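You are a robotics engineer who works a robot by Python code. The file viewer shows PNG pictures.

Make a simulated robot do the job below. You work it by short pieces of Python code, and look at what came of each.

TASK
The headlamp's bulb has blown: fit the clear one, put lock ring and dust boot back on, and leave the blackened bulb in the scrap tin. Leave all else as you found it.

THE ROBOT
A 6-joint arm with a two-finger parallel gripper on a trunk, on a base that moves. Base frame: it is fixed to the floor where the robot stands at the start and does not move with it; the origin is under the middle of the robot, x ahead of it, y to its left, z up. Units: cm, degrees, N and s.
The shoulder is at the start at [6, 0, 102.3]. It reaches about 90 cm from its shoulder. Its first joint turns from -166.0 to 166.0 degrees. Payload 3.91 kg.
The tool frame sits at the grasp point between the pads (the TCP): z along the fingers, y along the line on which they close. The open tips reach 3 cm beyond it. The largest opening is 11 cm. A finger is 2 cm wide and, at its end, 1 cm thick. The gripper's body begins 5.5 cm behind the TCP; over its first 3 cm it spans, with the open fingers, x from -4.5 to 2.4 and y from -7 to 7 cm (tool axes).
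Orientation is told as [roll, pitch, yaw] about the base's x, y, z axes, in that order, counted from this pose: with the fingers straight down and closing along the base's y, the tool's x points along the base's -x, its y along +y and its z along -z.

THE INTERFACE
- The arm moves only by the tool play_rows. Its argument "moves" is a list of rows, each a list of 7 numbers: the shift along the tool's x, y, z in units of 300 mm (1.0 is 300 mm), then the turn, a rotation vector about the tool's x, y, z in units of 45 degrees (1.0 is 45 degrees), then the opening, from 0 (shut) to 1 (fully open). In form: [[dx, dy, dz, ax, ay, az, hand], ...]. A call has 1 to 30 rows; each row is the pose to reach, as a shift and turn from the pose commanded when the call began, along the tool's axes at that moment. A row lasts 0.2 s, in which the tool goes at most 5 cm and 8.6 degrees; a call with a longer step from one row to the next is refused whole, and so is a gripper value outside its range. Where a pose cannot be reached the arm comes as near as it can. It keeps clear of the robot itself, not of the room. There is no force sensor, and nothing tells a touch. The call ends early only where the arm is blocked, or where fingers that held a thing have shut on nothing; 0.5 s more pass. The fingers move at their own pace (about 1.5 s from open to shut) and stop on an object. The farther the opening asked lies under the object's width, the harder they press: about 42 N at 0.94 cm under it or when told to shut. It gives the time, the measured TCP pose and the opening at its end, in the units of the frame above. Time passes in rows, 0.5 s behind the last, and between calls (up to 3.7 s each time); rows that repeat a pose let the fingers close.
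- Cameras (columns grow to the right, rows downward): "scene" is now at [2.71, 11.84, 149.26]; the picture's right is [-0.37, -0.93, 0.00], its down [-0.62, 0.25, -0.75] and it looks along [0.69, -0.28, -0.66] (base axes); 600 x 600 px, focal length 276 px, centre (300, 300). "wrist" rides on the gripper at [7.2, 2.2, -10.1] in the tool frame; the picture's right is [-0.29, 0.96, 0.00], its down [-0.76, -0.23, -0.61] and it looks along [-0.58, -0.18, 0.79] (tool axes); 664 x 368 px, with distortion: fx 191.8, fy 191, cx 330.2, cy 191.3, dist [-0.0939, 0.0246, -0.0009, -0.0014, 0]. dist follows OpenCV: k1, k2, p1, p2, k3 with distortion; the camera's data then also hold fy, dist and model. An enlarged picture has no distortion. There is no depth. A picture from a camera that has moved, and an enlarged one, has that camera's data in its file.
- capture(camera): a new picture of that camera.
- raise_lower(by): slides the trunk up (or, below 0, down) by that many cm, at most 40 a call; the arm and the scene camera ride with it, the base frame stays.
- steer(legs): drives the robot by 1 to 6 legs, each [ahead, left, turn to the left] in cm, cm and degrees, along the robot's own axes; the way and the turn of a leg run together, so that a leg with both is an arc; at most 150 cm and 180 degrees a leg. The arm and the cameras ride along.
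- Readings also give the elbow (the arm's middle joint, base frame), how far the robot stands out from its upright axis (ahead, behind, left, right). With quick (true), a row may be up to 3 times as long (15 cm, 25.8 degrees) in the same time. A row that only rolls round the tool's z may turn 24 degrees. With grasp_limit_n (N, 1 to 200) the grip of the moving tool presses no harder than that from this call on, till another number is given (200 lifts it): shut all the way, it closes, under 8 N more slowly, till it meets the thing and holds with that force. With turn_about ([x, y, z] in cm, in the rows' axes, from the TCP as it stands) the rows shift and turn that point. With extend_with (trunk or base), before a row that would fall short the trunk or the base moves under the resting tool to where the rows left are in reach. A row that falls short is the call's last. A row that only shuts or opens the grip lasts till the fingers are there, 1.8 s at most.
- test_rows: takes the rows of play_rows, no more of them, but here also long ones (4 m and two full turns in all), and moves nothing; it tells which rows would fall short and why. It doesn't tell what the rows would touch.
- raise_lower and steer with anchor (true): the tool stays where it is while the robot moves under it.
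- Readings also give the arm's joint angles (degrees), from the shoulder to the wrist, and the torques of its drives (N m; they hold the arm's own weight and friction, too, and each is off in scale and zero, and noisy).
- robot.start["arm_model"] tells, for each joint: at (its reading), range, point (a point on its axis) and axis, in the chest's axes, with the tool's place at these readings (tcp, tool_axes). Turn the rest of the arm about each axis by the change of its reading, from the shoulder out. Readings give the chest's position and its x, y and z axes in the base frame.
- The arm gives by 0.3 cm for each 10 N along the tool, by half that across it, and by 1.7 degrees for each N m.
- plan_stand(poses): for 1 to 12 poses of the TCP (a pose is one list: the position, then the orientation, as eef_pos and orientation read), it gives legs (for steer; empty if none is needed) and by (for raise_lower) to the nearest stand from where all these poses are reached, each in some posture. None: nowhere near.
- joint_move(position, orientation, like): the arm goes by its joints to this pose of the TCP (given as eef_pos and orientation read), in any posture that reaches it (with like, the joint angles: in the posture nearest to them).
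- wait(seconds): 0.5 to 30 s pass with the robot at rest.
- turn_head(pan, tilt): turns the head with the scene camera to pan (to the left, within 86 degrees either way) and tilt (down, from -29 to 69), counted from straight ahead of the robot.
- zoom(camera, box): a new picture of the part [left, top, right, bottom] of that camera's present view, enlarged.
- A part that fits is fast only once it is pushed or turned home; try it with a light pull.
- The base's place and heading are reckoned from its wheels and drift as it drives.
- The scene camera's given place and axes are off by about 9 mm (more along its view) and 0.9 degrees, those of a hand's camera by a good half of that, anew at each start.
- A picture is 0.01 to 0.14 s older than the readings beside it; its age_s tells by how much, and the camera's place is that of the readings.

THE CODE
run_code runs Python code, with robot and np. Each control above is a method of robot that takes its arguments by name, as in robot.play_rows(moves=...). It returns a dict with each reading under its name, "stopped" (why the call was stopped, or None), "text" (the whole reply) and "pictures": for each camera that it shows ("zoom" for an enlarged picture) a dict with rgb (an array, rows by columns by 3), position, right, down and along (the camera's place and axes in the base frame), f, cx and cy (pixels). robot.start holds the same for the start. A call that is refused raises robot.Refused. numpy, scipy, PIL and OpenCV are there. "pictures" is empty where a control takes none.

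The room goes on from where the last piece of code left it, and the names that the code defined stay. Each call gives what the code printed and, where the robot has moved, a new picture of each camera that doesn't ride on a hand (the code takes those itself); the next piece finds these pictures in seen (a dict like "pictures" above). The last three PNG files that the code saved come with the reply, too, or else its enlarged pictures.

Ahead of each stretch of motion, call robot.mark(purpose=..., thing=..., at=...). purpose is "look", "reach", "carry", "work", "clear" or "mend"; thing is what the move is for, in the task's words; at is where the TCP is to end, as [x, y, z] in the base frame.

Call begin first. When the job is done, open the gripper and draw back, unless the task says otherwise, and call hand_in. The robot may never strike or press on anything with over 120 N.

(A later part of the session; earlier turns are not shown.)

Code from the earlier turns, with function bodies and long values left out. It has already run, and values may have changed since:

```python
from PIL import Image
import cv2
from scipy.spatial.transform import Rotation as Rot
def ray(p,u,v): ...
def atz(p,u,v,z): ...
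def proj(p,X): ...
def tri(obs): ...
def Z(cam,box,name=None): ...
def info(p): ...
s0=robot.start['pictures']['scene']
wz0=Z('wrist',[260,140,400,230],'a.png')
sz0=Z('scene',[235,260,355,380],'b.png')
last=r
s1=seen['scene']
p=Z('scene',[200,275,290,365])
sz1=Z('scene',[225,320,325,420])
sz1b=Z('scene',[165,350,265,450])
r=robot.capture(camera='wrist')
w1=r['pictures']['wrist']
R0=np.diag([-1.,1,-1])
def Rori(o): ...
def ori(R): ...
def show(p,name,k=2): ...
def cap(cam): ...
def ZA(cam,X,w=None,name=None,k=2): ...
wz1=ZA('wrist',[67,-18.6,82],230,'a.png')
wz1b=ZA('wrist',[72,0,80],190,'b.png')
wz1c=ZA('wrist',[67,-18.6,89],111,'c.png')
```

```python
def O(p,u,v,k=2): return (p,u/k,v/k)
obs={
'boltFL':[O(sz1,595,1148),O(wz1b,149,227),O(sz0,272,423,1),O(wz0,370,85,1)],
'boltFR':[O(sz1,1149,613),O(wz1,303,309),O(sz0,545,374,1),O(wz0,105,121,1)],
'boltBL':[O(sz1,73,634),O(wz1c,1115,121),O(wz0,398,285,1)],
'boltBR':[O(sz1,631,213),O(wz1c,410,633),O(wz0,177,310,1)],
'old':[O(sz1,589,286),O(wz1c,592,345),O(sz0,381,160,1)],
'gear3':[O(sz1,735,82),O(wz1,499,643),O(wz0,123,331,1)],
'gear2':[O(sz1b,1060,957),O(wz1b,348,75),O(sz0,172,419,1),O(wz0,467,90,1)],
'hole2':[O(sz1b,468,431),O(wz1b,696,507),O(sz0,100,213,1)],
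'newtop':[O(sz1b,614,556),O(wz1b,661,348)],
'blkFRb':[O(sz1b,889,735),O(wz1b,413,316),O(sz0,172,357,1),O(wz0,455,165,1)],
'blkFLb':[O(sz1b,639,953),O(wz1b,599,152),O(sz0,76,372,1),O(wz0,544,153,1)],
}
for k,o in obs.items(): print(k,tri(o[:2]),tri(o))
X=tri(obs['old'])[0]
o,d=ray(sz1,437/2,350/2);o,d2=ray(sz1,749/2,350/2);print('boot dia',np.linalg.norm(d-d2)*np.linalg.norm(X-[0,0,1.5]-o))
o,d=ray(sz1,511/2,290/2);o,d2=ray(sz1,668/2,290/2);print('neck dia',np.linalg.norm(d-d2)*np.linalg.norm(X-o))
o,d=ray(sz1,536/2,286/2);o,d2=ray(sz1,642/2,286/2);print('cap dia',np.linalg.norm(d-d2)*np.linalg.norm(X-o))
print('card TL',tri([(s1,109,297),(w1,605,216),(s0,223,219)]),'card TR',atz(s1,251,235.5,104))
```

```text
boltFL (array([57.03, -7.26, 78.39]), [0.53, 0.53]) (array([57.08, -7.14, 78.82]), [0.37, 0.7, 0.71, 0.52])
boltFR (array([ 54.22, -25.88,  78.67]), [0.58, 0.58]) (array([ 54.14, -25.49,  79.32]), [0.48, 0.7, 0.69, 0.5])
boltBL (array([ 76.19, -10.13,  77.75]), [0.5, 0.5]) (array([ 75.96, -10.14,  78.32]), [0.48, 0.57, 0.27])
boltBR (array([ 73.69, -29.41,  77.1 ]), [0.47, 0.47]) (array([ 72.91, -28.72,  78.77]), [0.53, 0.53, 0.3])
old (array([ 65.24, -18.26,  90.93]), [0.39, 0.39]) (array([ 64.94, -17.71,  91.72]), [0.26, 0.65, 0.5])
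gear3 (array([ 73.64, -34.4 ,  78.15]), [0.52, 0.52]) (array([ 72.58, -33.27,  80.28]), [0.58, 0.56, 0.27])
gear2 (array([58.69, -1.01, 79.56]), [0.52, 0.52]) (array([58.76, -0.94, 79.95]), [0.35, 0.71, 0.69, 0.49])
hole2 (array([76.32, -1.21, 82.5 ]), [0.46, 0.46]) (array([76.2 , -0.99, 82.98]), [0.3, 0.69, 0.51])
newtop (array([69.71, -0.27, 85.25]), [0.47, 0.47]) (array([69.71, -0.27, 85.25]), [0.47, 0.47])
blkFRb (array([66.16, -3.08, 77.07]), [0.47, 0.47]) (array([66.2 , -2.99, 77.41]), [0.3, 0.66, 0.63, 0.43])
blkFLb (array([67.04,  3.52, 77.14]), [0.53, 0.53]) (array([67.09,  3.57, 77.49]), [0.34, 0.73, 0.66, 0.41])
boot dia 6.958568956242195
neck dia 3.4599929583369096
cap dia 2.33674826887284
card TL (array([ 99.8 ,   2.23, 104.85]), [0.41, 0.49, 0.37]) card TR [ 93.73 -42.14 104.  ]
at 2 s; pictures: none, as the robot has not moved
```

```python
from scipy.spatial.transform import Slerp
from scipy.optimize import least_squares
cmdP=np.array(last['eef_pos'],float); cmdR=Rori(last['orientation']); cmdG=11.0
LOG=[]
def rows_for(poses):
    rows=[]
    for P,R,G in poses:
        d=cmdR.T@(np.array(P)-cmdP)/30.0
        rv=np.degrees(Rot.from_matrix(cmdR.T@R).as_rotvec())/45.0
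        rows.append([float(x) for x in (*d,*rv,min(1,max(0,G/11.0)))])
    return rows
def play(poses,**kw):
    global cmdP,cmdR,cmdG,last
    r=robot.play_rows(moves=rows_for(poses),**kw); last=r
    cmdP,cmdR,cmdG=np.array(poses[-1][0],float),poses[-1][1],poses[-1][2]
    LOG.append((cmdP.copy(),cmdR.copy(),cmdG,{k:v for k,v in r.items() if k!='pictures'}))
    print('t',r['time'],'n',len(poses),'stopped',r['stopped'],'| cmd',cmdP,ori(cmdR),'| meas',r['eef_pos'],r['orientation'],'d',np.array(r['eef_pos'])-cmdP,'grip',r['grip_width'])
    print('   q',r['joint angles'],'tau',r['joint torques'],'trunk',r['trunk travel left (down, up)'])
    if r['stopped']: print(r['text'])
    return r
def path(wps,v=4.0,w=7.5,blend=3.0,acc=1.5):
    """wps: list of (P, orientation or None, G or None); a flowing path with rounded corners"""
    Ps=[cmdP.copy()];Rs=[cmdR];Gs=[cmdG]
    for P,o,G in wps:
        Ps.append(np.array(P,float));Rs.append(Rs[-1] if o is None else (o if np.ndim(o)==2 else Rori(o)));Gs.append(Gs[-1] if G is None else G)
    L=[max(np.linalg.norm(Ps[i+1]-Ps[i]),np.degrees(Rot.from_matrix(Rs[i].T@Rs[i+1]).magnitude())*v/w,1e-3) for i in range(len(wps))]
    S=np.r_[0,np.cumsum(L)];sl=Slerp(S,Rot.from_matrix(np.array(Rs)));Ps=np.array(Ps)
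    def lin(s): return np.stack([np.interp(s,S,Ps[:,k]) for k in range(3)],-1)
    T=S[-1];vv=min(v,np.sqrt(T*acc));ta=vv/acc;tt=T/vv+ta;n=max(1,int(np.ceil(tt)))
    out=[]
    for i in range(1,n+1):
        t=tt*i/n
        s=0.5*acc*t*t if t<ta else (T-0.5*acc*(tt-t)**2 if t>tt-ta else vv*(t-ta/2))
        s=min(s,T);b=min(blend,s,T-s);ss=np.clip(s+np.linspace(-b,b,21),0,T)
        out.append((lin(ss).mean(0),sl(ss).mean().as_matrix(),float(np.interp(s,S,Gs))))
    out[-1]=(Ps[-1],Rs[-1],Gs[-1])
    return out
def go(wps,tail=None,kw={},**k):
    p=path(wps,**k)
    if tail is not None:
        for g in np.atleast_1d(tail): p.append((p[-1][0],p[-1][1],float(g)))
    return play(p,**kw)
_ZA=ZA
def ZA(*a,**k):
    z=_ZA(*a,**k);z['cmdP']=cmdP.copy();z['cmdR']=cmdR.copy();z['grip']=last['grip_width'];return z
for z in (wz1,wz1b,wz1c): z['cmdP']=cmdP.copy();z['cmdR']=cmdR.copy();z['grip']=11.04
robot.mark(purpose='reach',thing='dust boot',at=[65.1,-18,91])
go([([65.1,-18,99],[0,0,-33],8.8)])
wz2=ZA('wrist',[65.1,-18,91],330,'a.png')
wz2c=ZA('wrist',[65.1,-18,90],166,'b.png')
sz2=ZA('scene',[65.1,-18,92],100,'c.png')
w2=cap('wrist')
```

```text
t 4.6 n 8 stopped None | cmd [ 65.1 -18.   99. ] [  0.   0. -33.] | meas [65.14, -18.06, 98.98] [-0.1, -0.1, -32.7] d [ 0.04 -0.06 -0.02] grip 8.86
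   q [-0.3, 26.7, 0.0, 87.6, 0.0, 65.6, -0.2] tau [0.9, -10.95, -0.57, -5.12, -0.07, 0.04, -0.06] trunk [-46.3, 12.7]
at 5 s; pictures: scene, a.png, b.png, c.png
```

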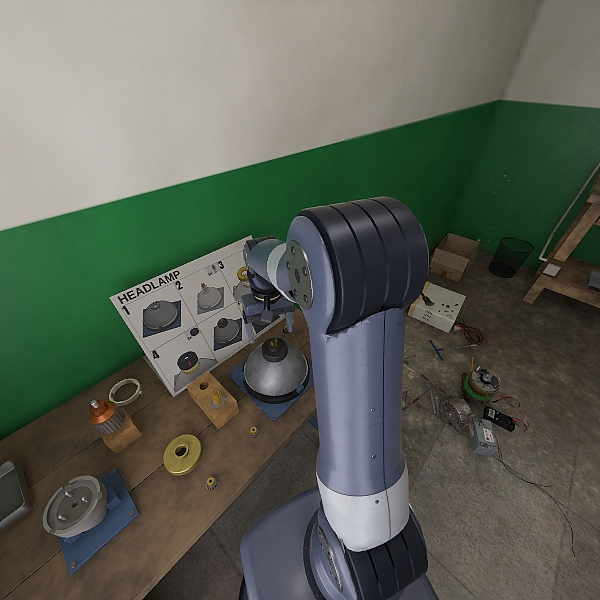

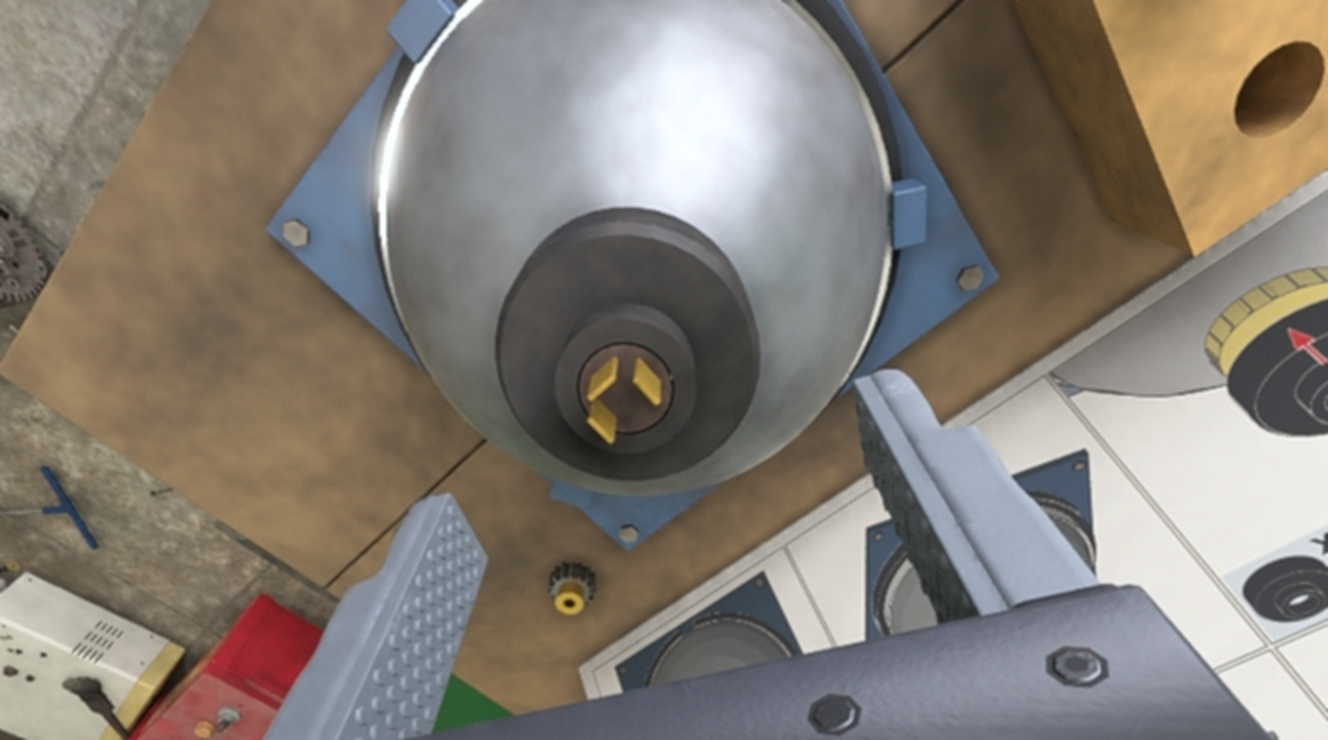

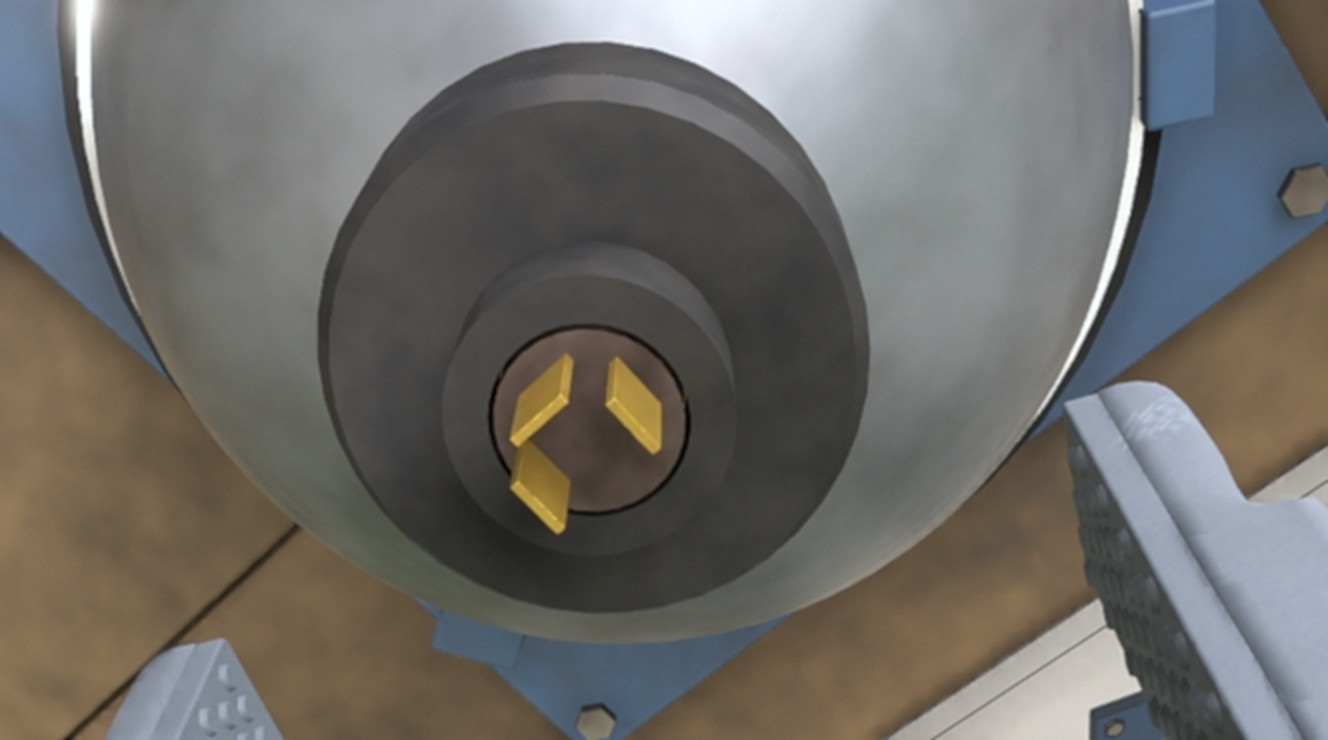

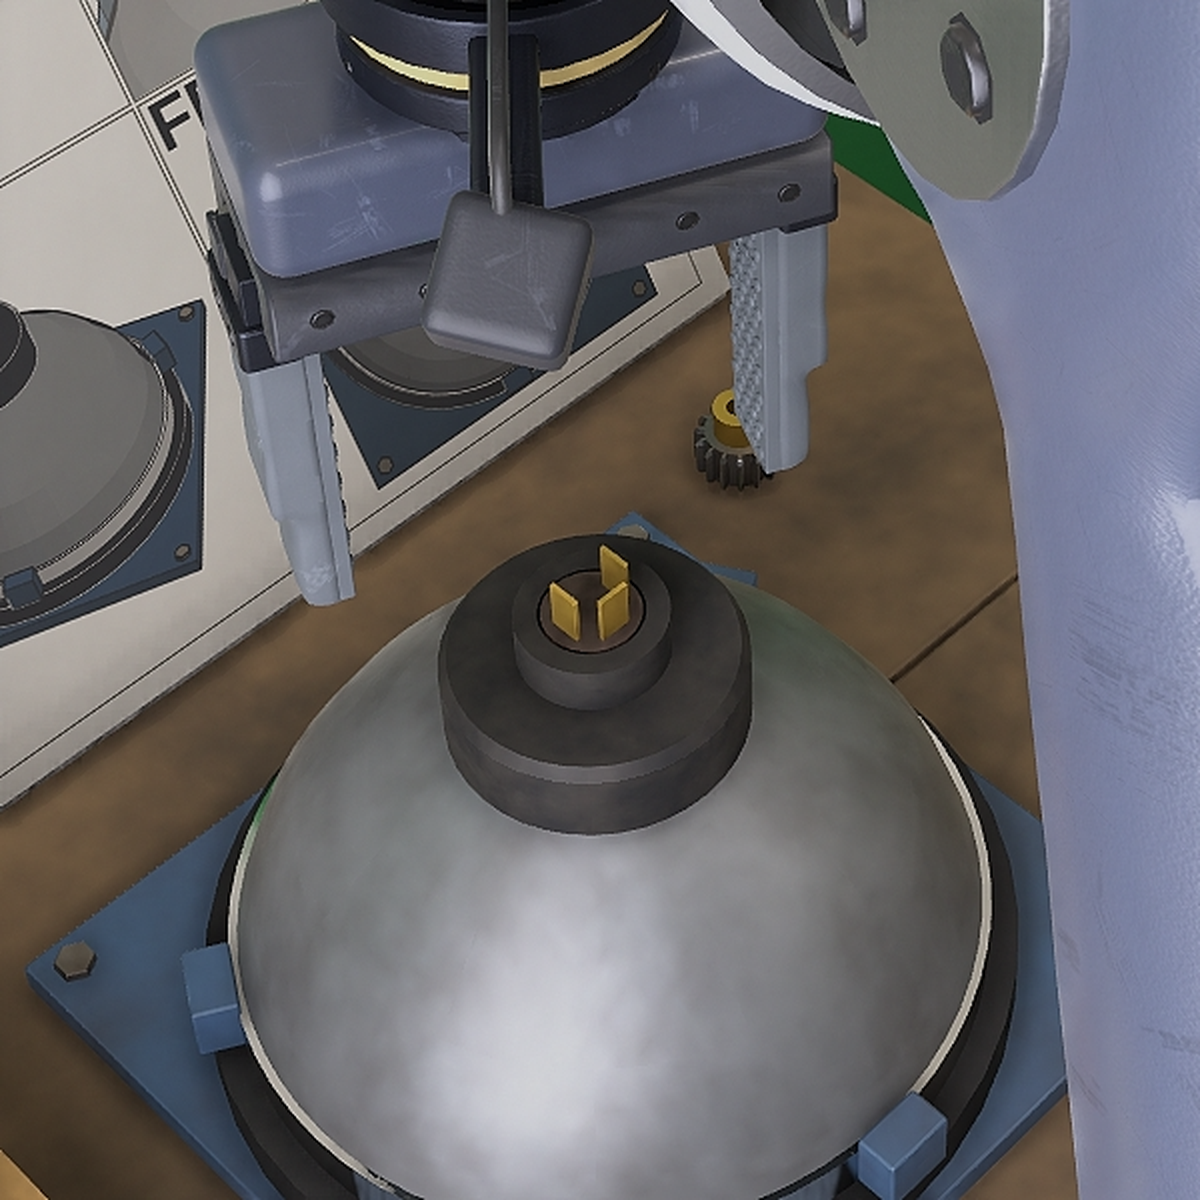

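```python
def camR(p): return np.stack([p['right'],p['down'],p['along']],1)
for z in (wz1,wz2):
    R=Rori(z['ori']);print(R.T@(z['position']-z['eef']),np.round(R.T@camR(z),4).tolist())
Mp=np.mean([Rori(z['ori']).T@(z['position']-z['eef']) for z in (wz1,wz2)],0)
MR=Rot.from_matrix([Rori(z['ori']).T@camR(z) for z in (wz1,wz2)]).mean().as_matrix()
wz2d=ZA('wrist',[64,-3,80],260,'a.png')
show(w2,'b.png')
print(tri([O(wz1c,592,345),O(wz2c,589,419)]),tri([O(wz1c,1115,121),O(wz2,970,278)]),tri([O(wz1,303,309),O(wz2,295,233)]),tri([O(wz1c,410,633),O(wz2,628,533)]))
def toolpt(p,u,v,y,k=2):
    o,d=ray(p,u/k,v/k);R=Rori(p['ori']);o=R.T@(o-p['eef']);d=R.T@d;return o+d*(y-o[1])/d[1]
def toolz(p,u,v,z,k=2):
    o,d=ray(p,u/k,v/k);R=Rori(p['ori']);o=R.T@(o-p['eef']);d=R.T@d;return o+d*(z-o[2])/d[2]
for a in [(wz2,450,494),(wz2,488,557),(wz2,855,379),(wz1c,902,236),(wz1c,926,500),(wz1,65,593),(wz1,122,685)]: print(toolz(*a,3))
```

```text
[  7.19   2.3  -10.02] [[-0.2907, -0.7597, -0.5817], [0.9568, -0.2301, -0.1779], [0.0013, -0.6082, 0.7938]]
[  7.32   2.39 -10.24] [[-0.2903, -0.7595, -0.5819], [0.9569, -0.2303, -0.1767], [0.0002, -0.6082, 0.7938]]
(array([ 63.98, -17.96,  92.84]), [0.01, 0.01]) (array([ 74.52, -10.23,  79.8 ]), [0.03, 0.03]) (array([ 53.6 , -25.69,  80.46]), [0.01, 0.01]) (array([ 71.6 , -28.27,  80.37]), [0.02, 0.02])
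[ 1.04 -4.41  3.  ]
[-0.74 -4.36  3.  ]
[1.1  4.37 3.  ]
[1.03 5.22 3.  ]
[-0.82  5.2   3.  ]
[ 1.03 -5.41  3.  ]
[-0.78 -5.4   3.  ]
at 5 s; pictures: a.png, b.png
```

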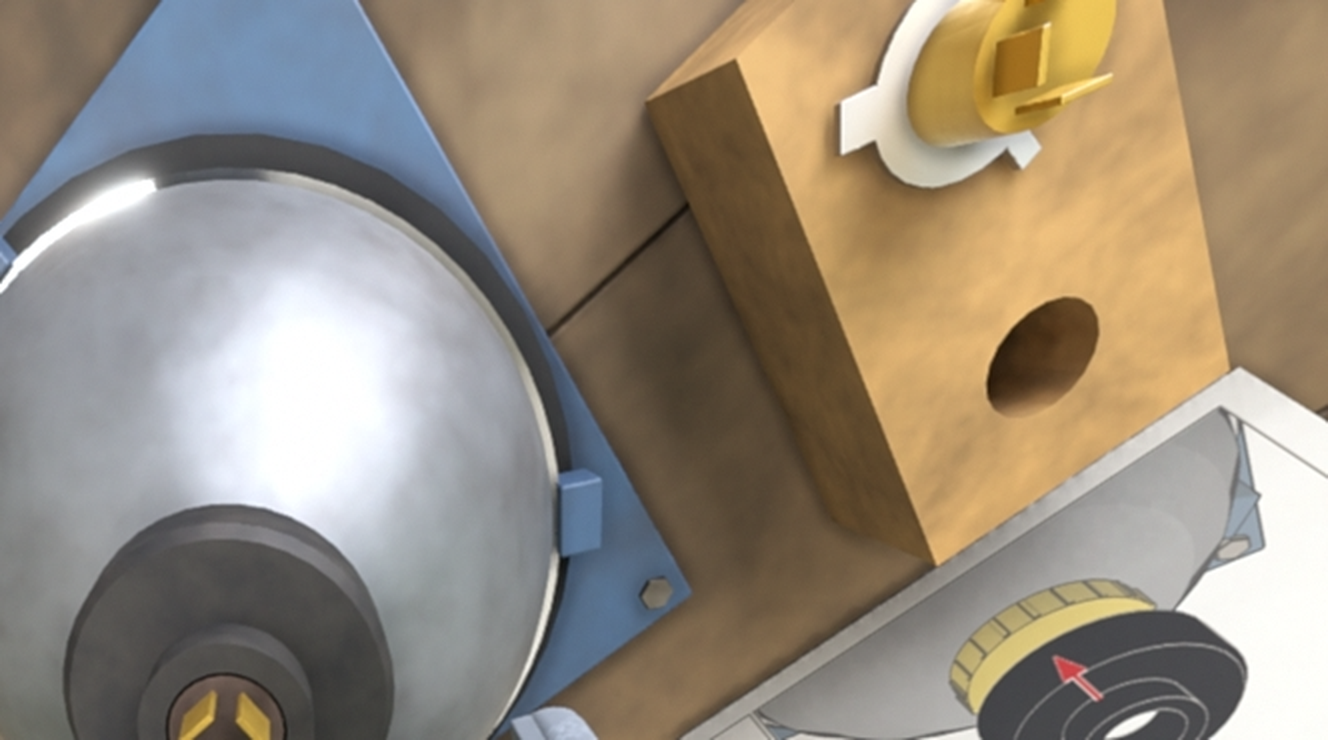

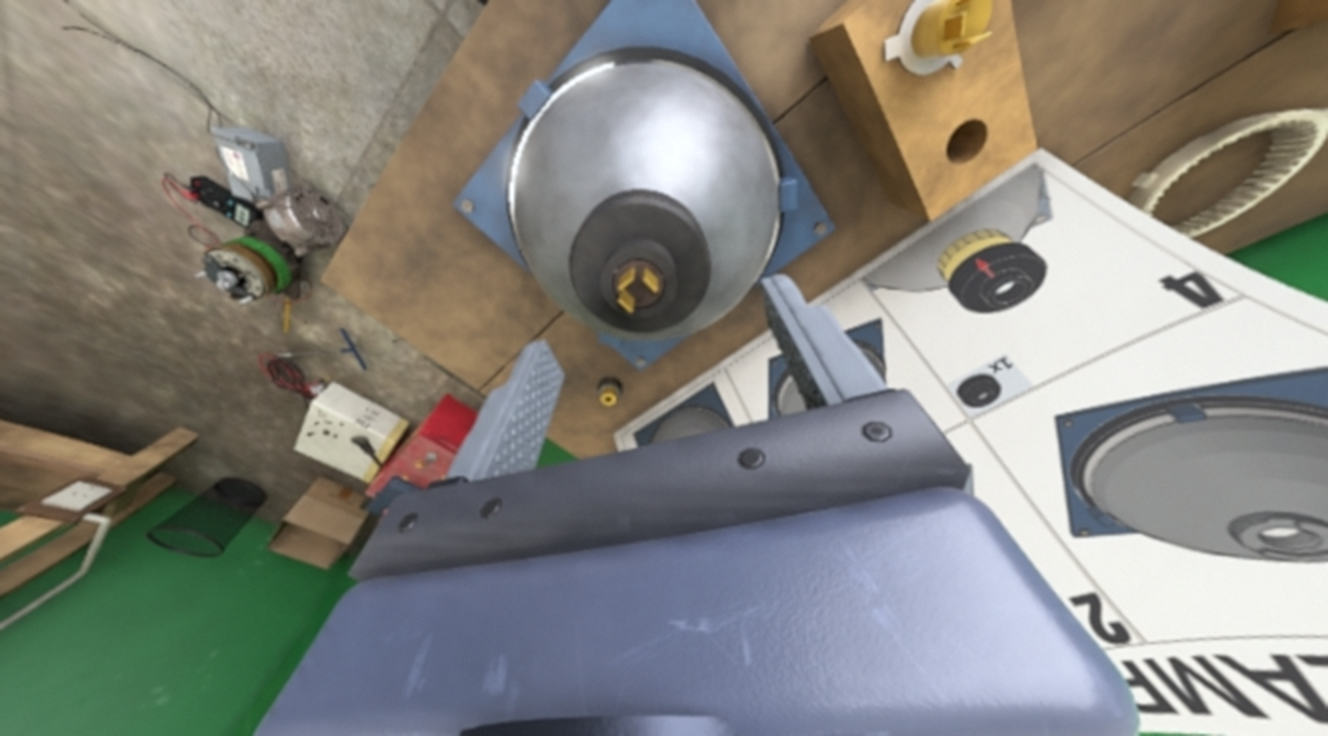

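```python
Mp=np.array([7.23,2.3,-10.14])
OBS=[]  # (view id, picture, name, u, v)
def add(vid,p,d,k=2):
    for n,(u,v) in d.items(): OBS.append((vid,p,n,u/k,v/k))
add('s0',sz0,{'boltFL':(272,423),'boltFR':(545,374),'gear2':(172,419),'old':(381,160),'blkFLb':(76,372),'blkFRb':(172,357),'hole2':(100,213)},1)
add('w0',wz0,{'boltFL':(370,85),'boltFR':(105,121),'gear2':(467,90),'boltBL':(398,285),'boltBR':(177,310),'gear3':(123,331),'blkFLb':(544,153),'blkFRb':(455,165)},1)
add('s1',sz1,{'boltFL':(595,1148),'boltFR':(1149,613),'boltBL':(73,634),'boltBR':(631,213),'old':(589,286),'gear3':(735,82),'plBL':(25,644),'plBR':(631,188)})
add('s1',sz1b,{'gear2':(1060,957),'hole2':(468,431),'newtop':(614,556),'blkFRb':(889,735),'blkFLb':(639,953),'blkFRt':(857,611),'blkBRt':(516,253),'tabA':(750,580),'tabB':(737,548)})
add('w1',wz1,{'boltFR':(303,309),'gear3':(499,643),'plFR':(278,305),'groove':(254,635)})
add('w1',wz1b,{'boltFL':(149,227),'gear2':(348,75),'hole2':(696,507),'newtop':(661,348),'blkFRb':(413,316),'blkFLb':(599,152),'blkFRt':(471,334),'tabA':(542,358),'tabB':(543,391)})
add('w1',wz1c,{'boltBL':(1115,121),'boltBR':(410,633),'old':(592,345),'plBL':(1166,120),'plBR':(404,670)})
add('w2',wz2,{'boltFR':(295,233),'boltBR':(628,533),'gear3':(569,603),'plFR':(267,230),'groove':(329,586)})
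add('w2',wz2c,{'old':(589,421),'boltBL':(1306,191),'boltBR':(596,723)})
add('w2',wz2d,{'hole2':(1042,358),'blkFRb':(646,101),'blkFRt':(735,59),'tabA':(840,102),'tabB':(841,155),'plBL':(690,592)})
VIEW={'s0':sz0,'w0':wz0,'s1':sz1,'w1':wz1,'w2':wz2}
wz0['eef']=np.array(robot.start['eef_pos']);wz0['ori']=np.array(robot.start['orientation'])
# finger tip corners: (camera view, picture, tool view, sx, sy, opening, u, v)
FOBS=[('w2',wz2,'w2',1,-1,8.83,225,247),('w2',wz2,'w2',-1,-1,8.83,244,278.5),('w2',wz2c,'w2',1,1,8.83,1064/2,403/2),('w2',wz2c,'w2',1,-1,8.83,227/2,639/2),
('w1',wz1c,'w1',1,1,11,451,118),('w1',wz1c,'w1',-1,1,11,463,250),('w1',wz1,'w1',1,-1,11,32.5,296.5),('w1',wz1,'w1',-1,-1,11,61,342.5),
('s1',sz2,'w2',1,1,8.83,177,298),('s1',sz2,'w2',1,-1,8.83,383,236)]
def pix(p,C,Rc,X):
    c=(np.atleast_2d(X)-C)@Rc;return np.stack([p['cx']+p['f']*c[:,0]/c[:,2],p['cy']+p['f']*c[:,1]/c[:,2]],1)
rv=lambda v:Rot.from_rotvec(np.radians(v)).as_matrix()
def BA(verbose=True):
    names=sorted({o[2] for o in OBS});vids=list(VIEW)
    X0=[]
    for n in names:
        oo=[(p,u,v) for _,p,m,u,v in OBS if m==n]
        X0.append(tri(oo)[0] if len({o[0] for o in OBS if o[2]==n})>1 else atz(*oo[0],82))
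    def unpack(x):
        wm=x[:6];sm=x[6:12];od=x[12:15];a=x[15:17];vv=x[17:17+6*len(vids)].reshape(-1,6);X=x[17+6*len(vids):].reshape(-1,3)
        cams={};tools={}
        for i,k in enumerate(vids):
            p=VIEW[k]
            if k[0]=='w':
                Rt=camR(p)@MR.T;Pt=0.5*(p['position']-Rt@Mp+p['eef'])+vv[i,:3];Rt=rv(vv[i,3:])@Rt
                tools[k]=(Pt,Rt);C=Pt+Rt@(Mp+wm[:3]);Rc=Rt@MR@rv(wm[3:])
            else:
                C=p['position']+camR(p)@sm[:3]+vv[i,:3];Rc=rv(vv[i,3:])@camR(p)@rv(sm[3:])
            if k[1:]=='0':
                Q=rv([0,0,od[2]]);C=Q@C+[od[0],od[1],0];Rc=Q@Rc
            cams[k]=(C,Rc)
        return wm,sm,od,a,vv,dict(zip(names,X)),cams,tools
    def res(x):
        wm,sm,od,a,vv,X,cams,tools=unpack(x);r=[]
        for k,p,n,u,v in OBS: r+=list((pix(p,*cams[k],X[n])[0]-[u,v])/0.8)
        for k,p,t,sx,sy,g,u,v in FOBS:
            Pt,Rt=tools[t];r+=list((pix(p,*cams[k],Pt+Rt@[sx*a[0],sy*(g/2+a[1]),3.0])[0]-[u,v])/1.5)
        r+=list(wm[:3]/0.3)+list(wm[3:]/0.3)+list(sm[:3]/[0.6,0.6,1])+list(sm[3:]/0.6)+list(od/[0.5,0.5,0.5])+[(a[0]-0.9)/0.2,a[1]/0.05]
        r+=list((vv/[0.06,0.06,0.06,0.1,0.1,0.1]).ravel())
        zb=[X[n][2] for n in names if n.startswith('bolt')];r+=list((zb-np.mean(zb))/0.02)
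        r+=list((np.mean([X[n] for n in names if n.startswith('bolt')],0)-X['old'])[:2]/0.02)
        r+=[(X['blkFRb'][2]-X['groove'][2])/0.05,(X['blkFLb'][2]-X['groove'][2])/0.05]
        r+=list((np.array([X[n] for n in names])-X0).ravel()/100)
        return np.array(r)
    x0=np.r_[np.zeros(15),0.9,0,np.zeros(6*len(vids)),np.ravel(X0)]
    s=least_squares(res,x0,loss='soft_l1',f_scale=2);out=unpack(s.x);sd=np.sqrt(np.diag(np.linalg.inv(s.jac.T@s.jac)))
    if verbose:
        print('cost',s.cost,len(s.fun)-len(x0)-3*len(names),'wm',out[0],sd[:6],'sm',out[1],'od',out[2],'a',out[3])
        for i,n in enumerate(names): print(n,out[5][n],sd[17+6*len(vids)+3*i:][:3])
        print('big',[(o[0],o[2],s.fun[2*i:2*i+2]) for i,o in enumerate(OBS) if np.abs(s.fun[2*i:2*i+2]).max()>2.5]);print('fing',s.fun[2*len(OBS):2*len(OBS)+2*len(FOBS)]);print(out[4])
    return out
B=BA()
```

```text
cost 17.369402768332726 99 wm [ 0.21  0.16 -0.47 -0.07  0.14  0.07] [0.06 0.04 0.1  0.11 0.12 0.11] sm [ 0.13 -0.35  0.74  0.13  0.42 -0.69] od [ 0.13 -0.16 -0.06] a [0.97 0.05]
blkBRt [79.35 -6.27 81.95] [54.81 26.81 79.23]
blkFLb [65.72  2.93 79.93] [0.1  0.11 0.19]
blkFRb [64.84 -3.37 79.93] [0.09 0.09 0.19]
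blkFRt [64.82 -3.4  85.2 ] [0.08 0.09 0.16]
boltBL [ 74.21 -10.01  80.97] [0.11 0.08 0.18]
boltBR [ 71.61 -27.98  80.97] [0.11 0.11 0.18]
boltFL [56.25 -7.4  80.97] [0.07 0.08 0.18]
boltFR [ 53.65 -25.39  80.97] [0.08 0.1  0.18]
gear2 [57.82 -1.4  82.13] [0.09 0.09 0.19]
gear3 [ 71.48 -32.53  82.21] [0.17 0.19 0.28]
groove [ 61.87 -41.78  79.92] [0.12 0.19 0.19]
hole2 [74.44 -1.55 85.29] [0.12 0.1  0.17]
newtop [68.26 -0.66 87.77] [0.11 0.09 0.18]
old [ 63.93 -17.69  93.48] [0.08 0.07 0.14]
plBL [75.18 -9.29 80.61] [0.13 0.09 0.21]
plBR [ 72.44 -29.    80.51] [0.19 0.18 0.34]
plFR [ 52.73 -26.1   80.69] [0.09 0.15 0.3 ]
tabA [66.87 -2.51 85.58] [0.09 0.09 0.16]
tabB [67.63 -2.88 85.53] [0.09 0.09 0.16]
big []
fing [ 0.31 -0.37  0.25  0.9  -0.6   0.91 -0.38 -0.38 -0.11 -0.31  0.36 -0.61
 -0.22 -0.1   0.17  0.66  0.04 -0.89 -1.16  0.11]
[[ 0.   -0.01  0.   -0.03 -0.02  0.  ]
 [ 0.    0.01 -0.01  0.02  0.01 -0.02]
 [ 0.01  0.   -0.    0.02  0.01 -0.  ]
 [-0.   -0.04 -0.   -0.02  0.01  0.02]
 [-0.01  0.03  0.01  0.01 -0.03 -0.02]]
at 5 s; pictures: none, as the robot has not moved
```

```python
def cal(p,vid=None):
    q=dict(p)
    if vid: C,Rc=B[6][vid]
    elif p['rgb'].shape[1]==664:
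        Rt=camR(p)@MR.T;Pt=0.5*(p['position']-Rt@Mp+p['eef']);C=Pt+Rt@(Mp+B[0][:3]);Rc=Rt@MR@rv(B[0][3:]);q['Pt']=Pt;q['Rt']=Rt
    else:
        C=p['position']+camR(p)@B[1][:3];Rc=camR(p)@rv(B[1][3:])
    q['position']=C;q['right'],q['down'],q['along']=Rc.T
    return q
def circ(c,r,n=72,R=np.eye(3)):
    t=np.linspace(0,2*np.pi,n,endpoint=False);return np.array(c)+np.stack([r*np.cos(t),r*np.sin(t),0*t],1)@R.T
def fitcirc(obs,x0,fix={},k=2):
    # obs: list of (picture, [(u,v)..]); x = cx,cy,z,r
    free=[i for i in range(4) if i not in fix]
    def full(y):
        x=np.array(x0,float);x[free]=y
        for i,v in fix.items(): x[i]=v
        return x
    def res(y):
        x=full(y);return [np.linalg.norm(atz(p,u/k,v/k,x[2])[:2]-x[:2])-x[3] for p,uv in obs for u,v in uv]
    s=least_squares(res,np.array(x0,float)[free]);return full(s.x),round(float(np.sqrt(np.mean(s.fun**2))),3)
def over(p,items,name,k=2):
    im=np.array(Image.fromarray(p['rgb']).resize((p['rgb'].shape[1]*k,p['rgb'].shape[0]*k),Image.LANCZOS))
    cols=[(255,0,0),(0,255,0),(0,200,255),(255,0,255),(255,255,0),(255,128,0)]
    for i,X in enumerate(items):
        for u,v in proj(p,X)*k: cv2.circle(im,(int(round(u)),int(round(v))),1,cols[i%6],-1)
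    Image.fromarray(im).save(name)
AX=B[5]['old'][:2].copy()
a=cal(wz2c,'w2');b=cal(sz2,'s1')
fx={0:AX[0],1:AX[1]}
c1=fitcirc([(a,[(600,42),(480,69),(700,67)]),(b,[(596,834),(500,808),(700,800),(460,770),(740,750)])],[*AX,90,3.3],fx);print('skirt bottom',c1)
c2=fitcirc([(a,[(600,74),(480,102),(720,108)]),(b,[(596,783),(500,756),(700,750),(439,662),(751,660)])],[*AX,92,3.3],fx);print('skirt top',c2)
c3=fitcirc([(a,[(600,101),(329,370),(854,370),(600,611)]),(b,[(596,767),(596,535)])],[*AX,92,3.3],fx);print('shoulder',c3)
c4=fitcirc([(a,[(600,274),(442,420),(736,420),(590,555)]),(b,[(592,672),(513,610),(670,610)])],[*AX,93,1.6],fx);print('neck top',c4)
its=[circ(c[0][:3],c[0][3]) for c in (c1,c2,c3,c4)]
over(a,its,'a.png');over(b,its,'b.png')
```

```text
skirt bottom (array([ 63.93, -17.69,  90.14,   3.34]), 0.035)
skirt top (array([ 63.93, -17.69,  91.96,   3.35]), 0.076)
shoulder (array([ 63.93, -17.69,  92.28,   3.18]), 0.02)
neck top (array([ 63.93, -17.69,  93.53,   1.69]), 0.026)
at 5 s; pictures: a.png, b.png
```

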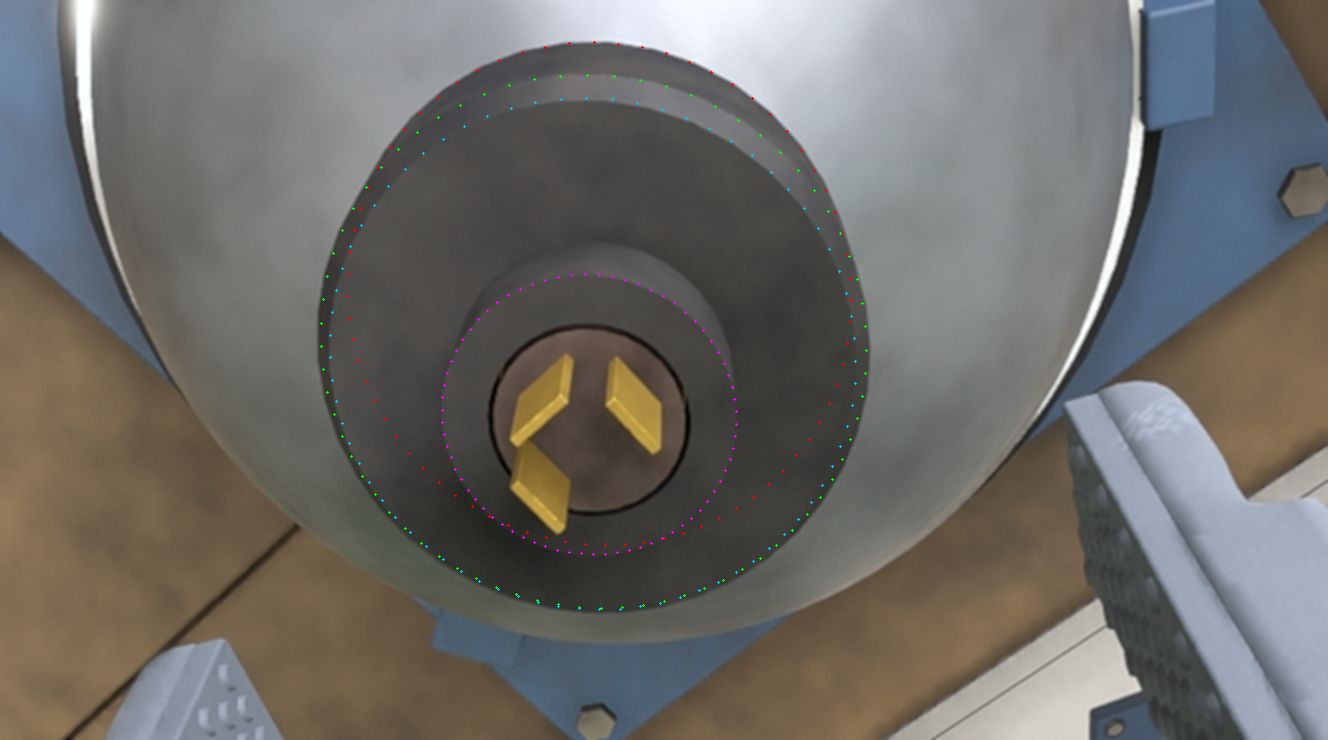

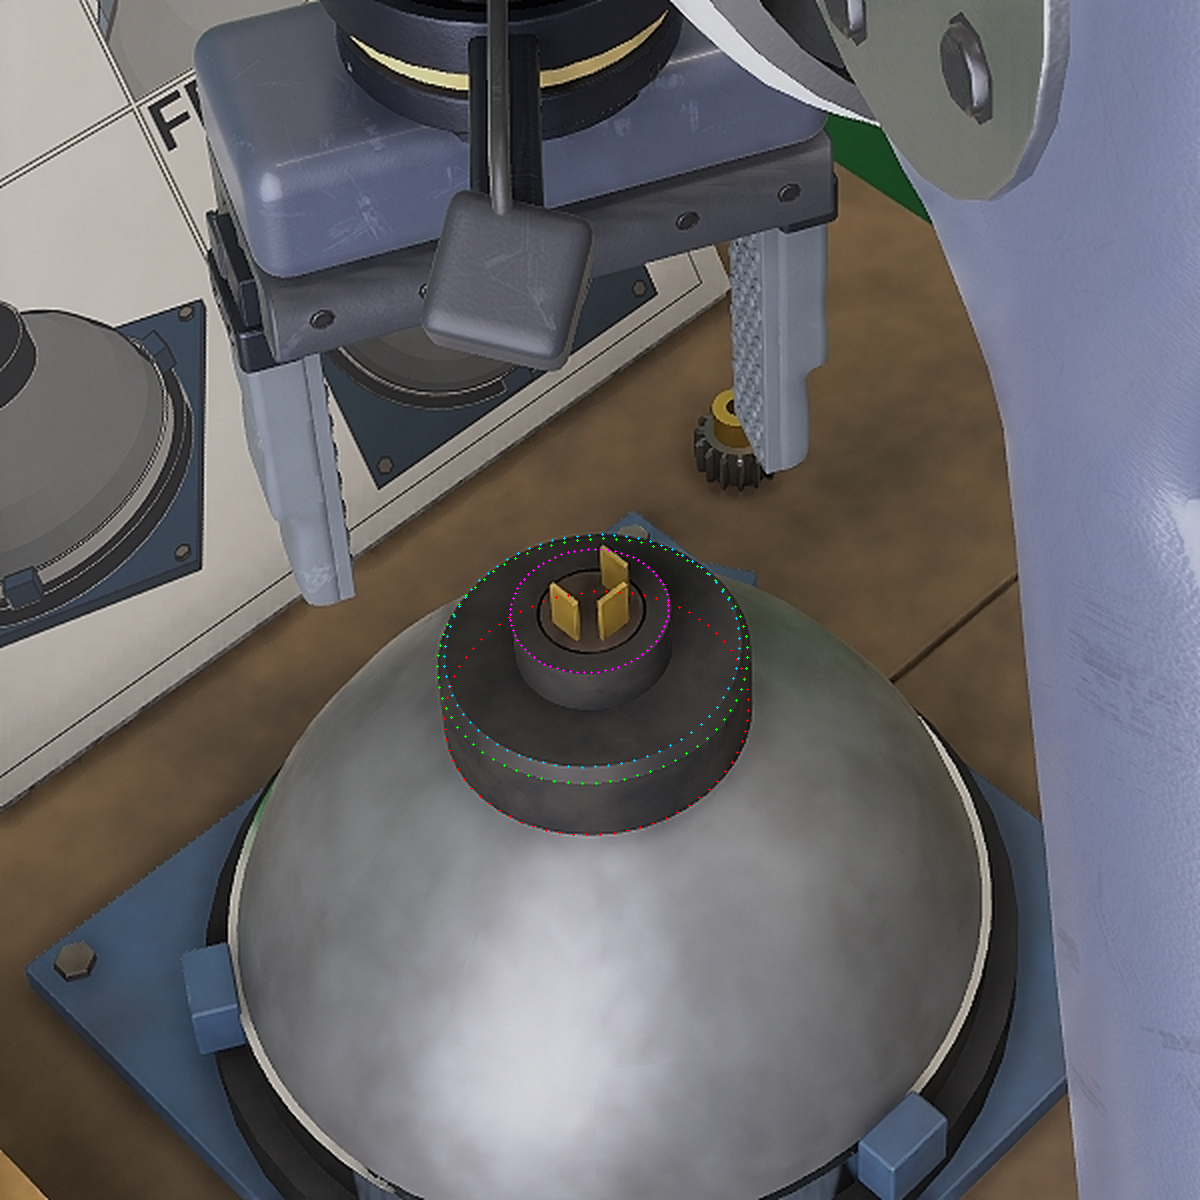

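```python
print(B[7]['w2'][0]-cmdP,ori(B[7]['w2'][1]))
robot.mark(purpose='reach',thing='dust boot',at=[*AX,93.4])
go([([*AX,96.5],None,None),([*AX,93.4],None,8.2)],blend=1.2,acc=1.0)
wz3=ZA('wrist',[*AX,91],330,'a.png')
wz3c=ZA('wrist',[*AX,91.5],220)
a=cal(wz3c);print(a['Pt']-cmdP,ori(a['Rt']))
over(a,its,'b.png')
sz3=ZA('scene',[*AX,92],100,'c.png')
```

```text
[0.02 0.04 0.04] [ -0.05  -0.13 -32.71]
t 6.0 n 5 stopped None | cmd [ 63.93 -17.69  93.4 ] [  0.   0. -33.] | meas [63.96, -17.74, 93.48] [-0.1, -0.1, -32.7] d [ 0.03 -0.05  0.08] grip 8.14
   q [0.3, 30.2, 0.0, 93.7, -0.1, 56.1, -0.7] tau [0.44, -11.05, -0.49, -4.51, -0.09, -0.01, -0.04] trunk [-46.3, 12.7]
[ 0.02 -0.01  0.1 ] [  0.03   0.03 -32.67]
at 6 s; pictures: scene, a.png, b.png, c.png
```

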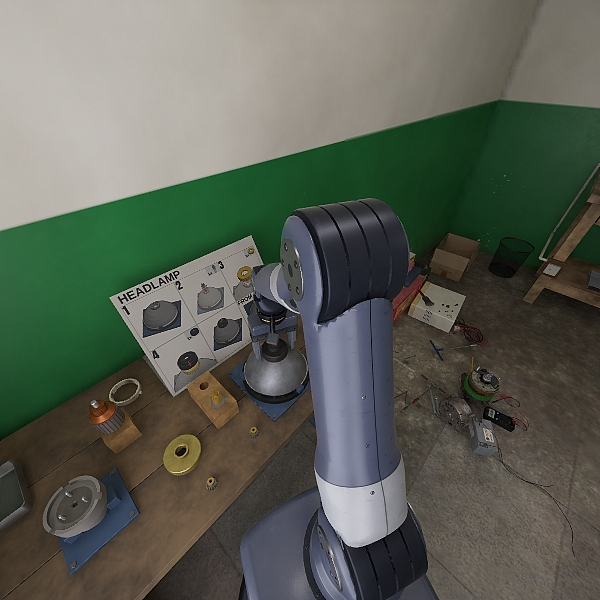

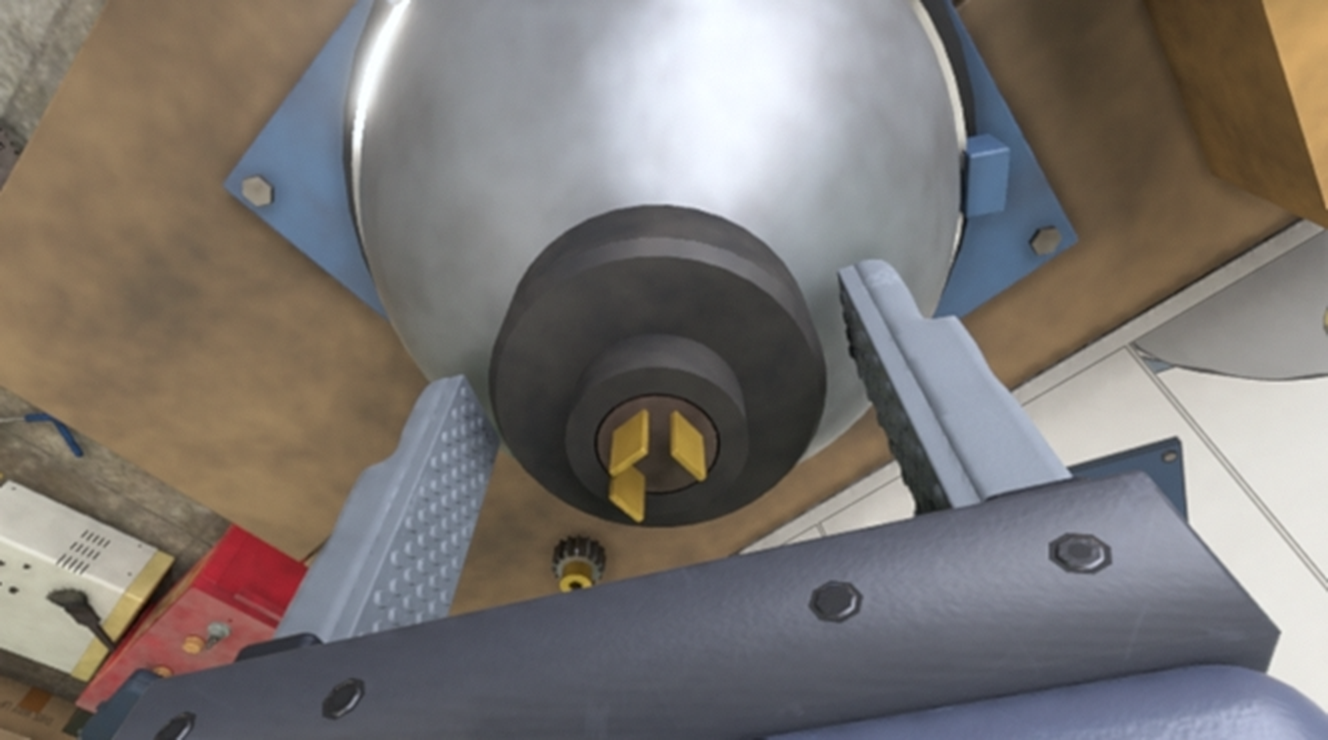

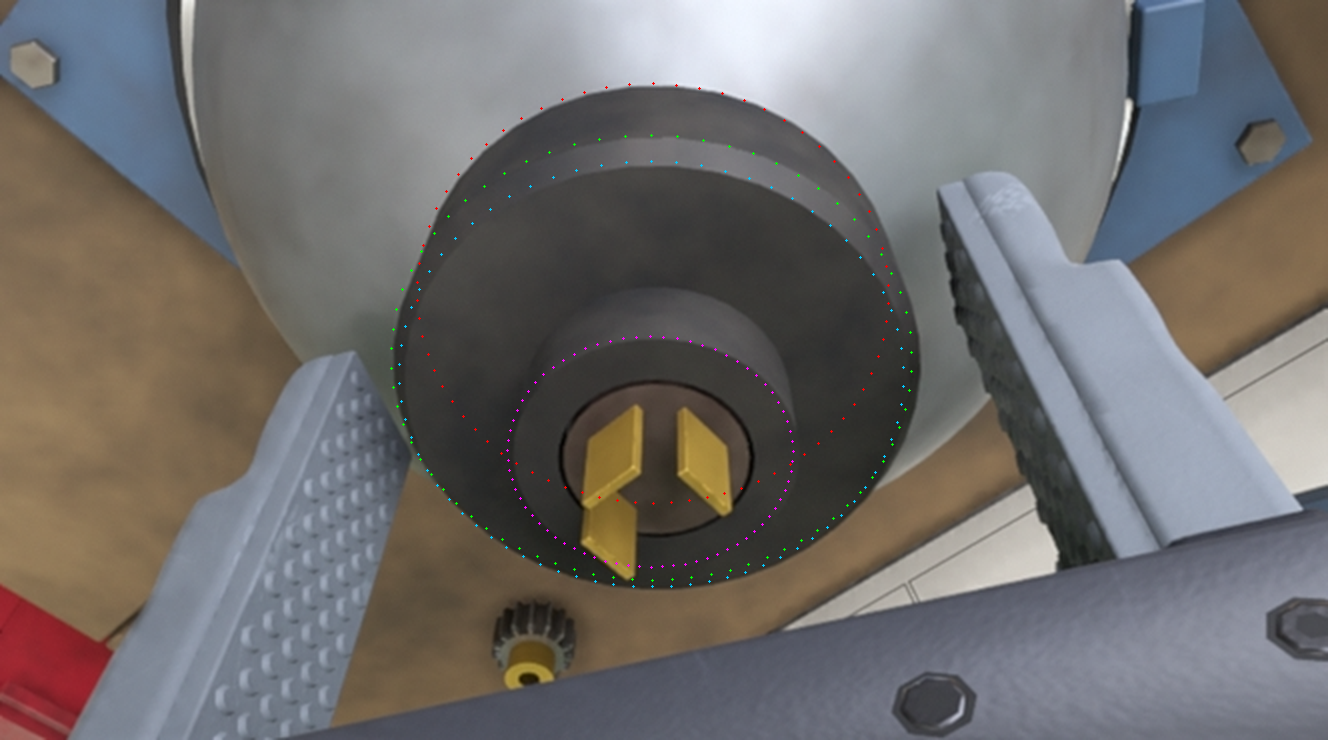

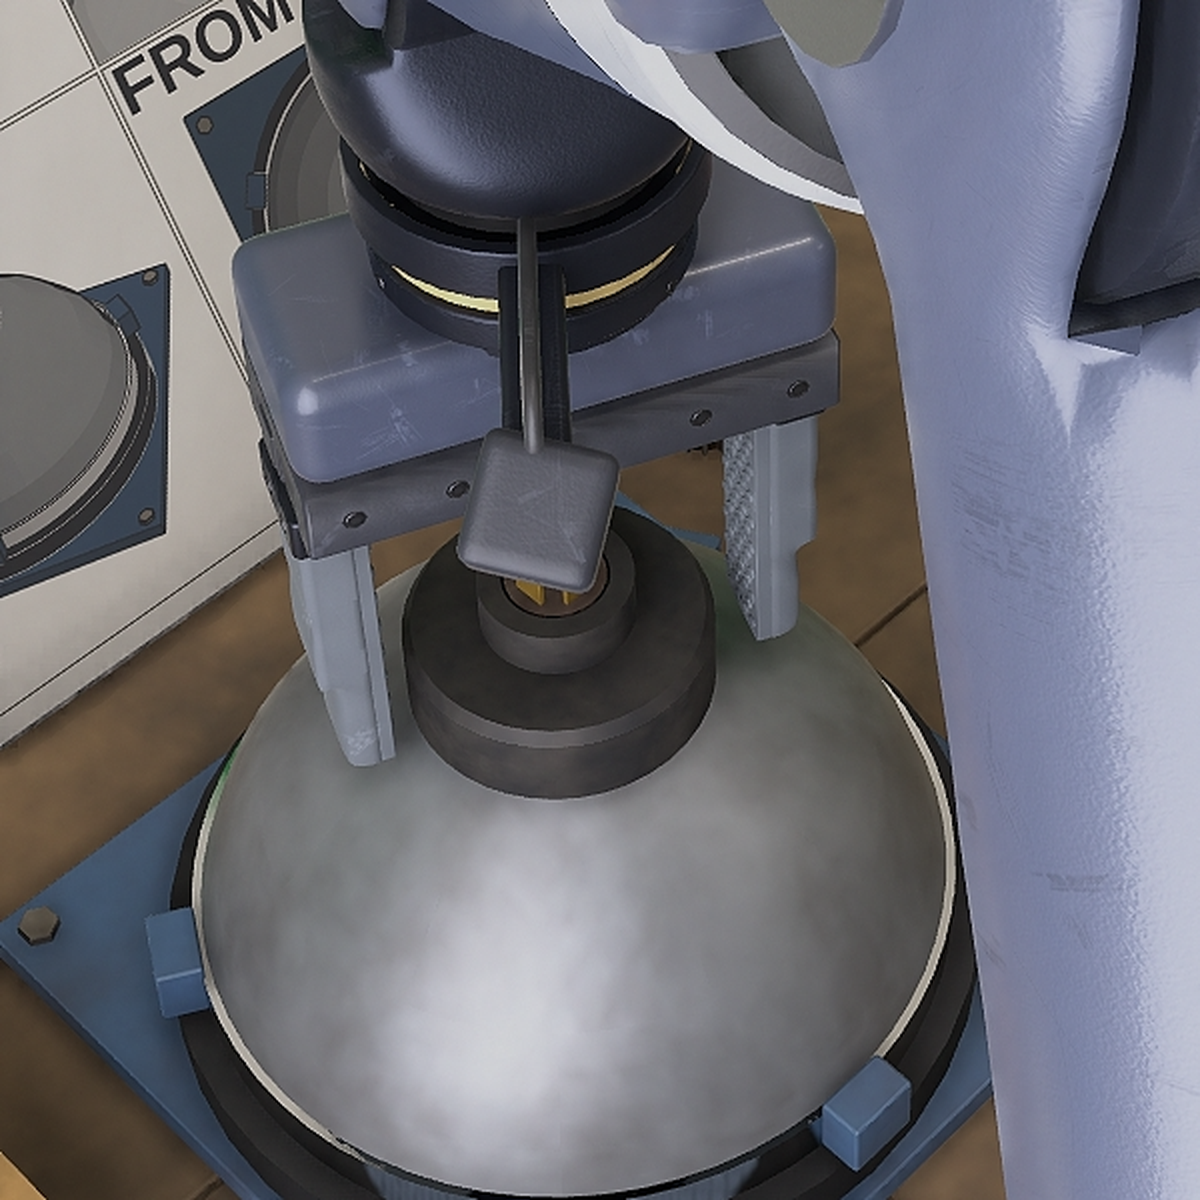

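```python
cmdR=Rori([0,0,-32.8])
def grip(g,**kw): return play([(cmdP,cmdR,g)],**kw)
robot.mark(purpose='work',thing='dust boot',at=[*AX,99.5])
grip(5.2)
wz4=ZA('wrist',[*AX,91.5],220,'a.png')
go([([*AX,99.5],None,None)],v=0.9,acc=0.25)
wz5=ZA('wrist',[*AX,95],260,'b.png')
sz5=ZA('scene',[*AX,93],100,'c.png')
```

```text
t 6.8 n 1 stopped None | cmd [ 63.93 -17.69  93.4 ] [  0.    0.  -32.8] | meas [63.94, -17.71, 93.32] [0.0, 0.0, -32.8] d [ 0.01 -0.02 -0.08] grip 6.65
   q [0.3, 30.3, 0.0, 93.7, 0.0, 56.1, -0.8] tau [1.71, -10.98, -0.52, -4.77, -0.48, -0.01, -0.1] trunk [-46.3, 12.7]
t 9.5 n 11 stopped None | cmd [ 63.93 -17.69  99.5 ] [  0.    0.  -32.8] | meas [63.84, -17.91, 99.46] [-0.1, 0.0, -32.7] d [-0.09 -0.22 -0.04] grip 6.65
   q [0.3, 24.9, 0.0, 89.3, -0.1, 65.8, -0.8] tau [0.46, -9.95, -0.45, -5.44, -0.12, 0.1, -0.03] trunk [-46.3, 12.7]
at 9 s; pictures: scene, a.png, b.png, c.png
```

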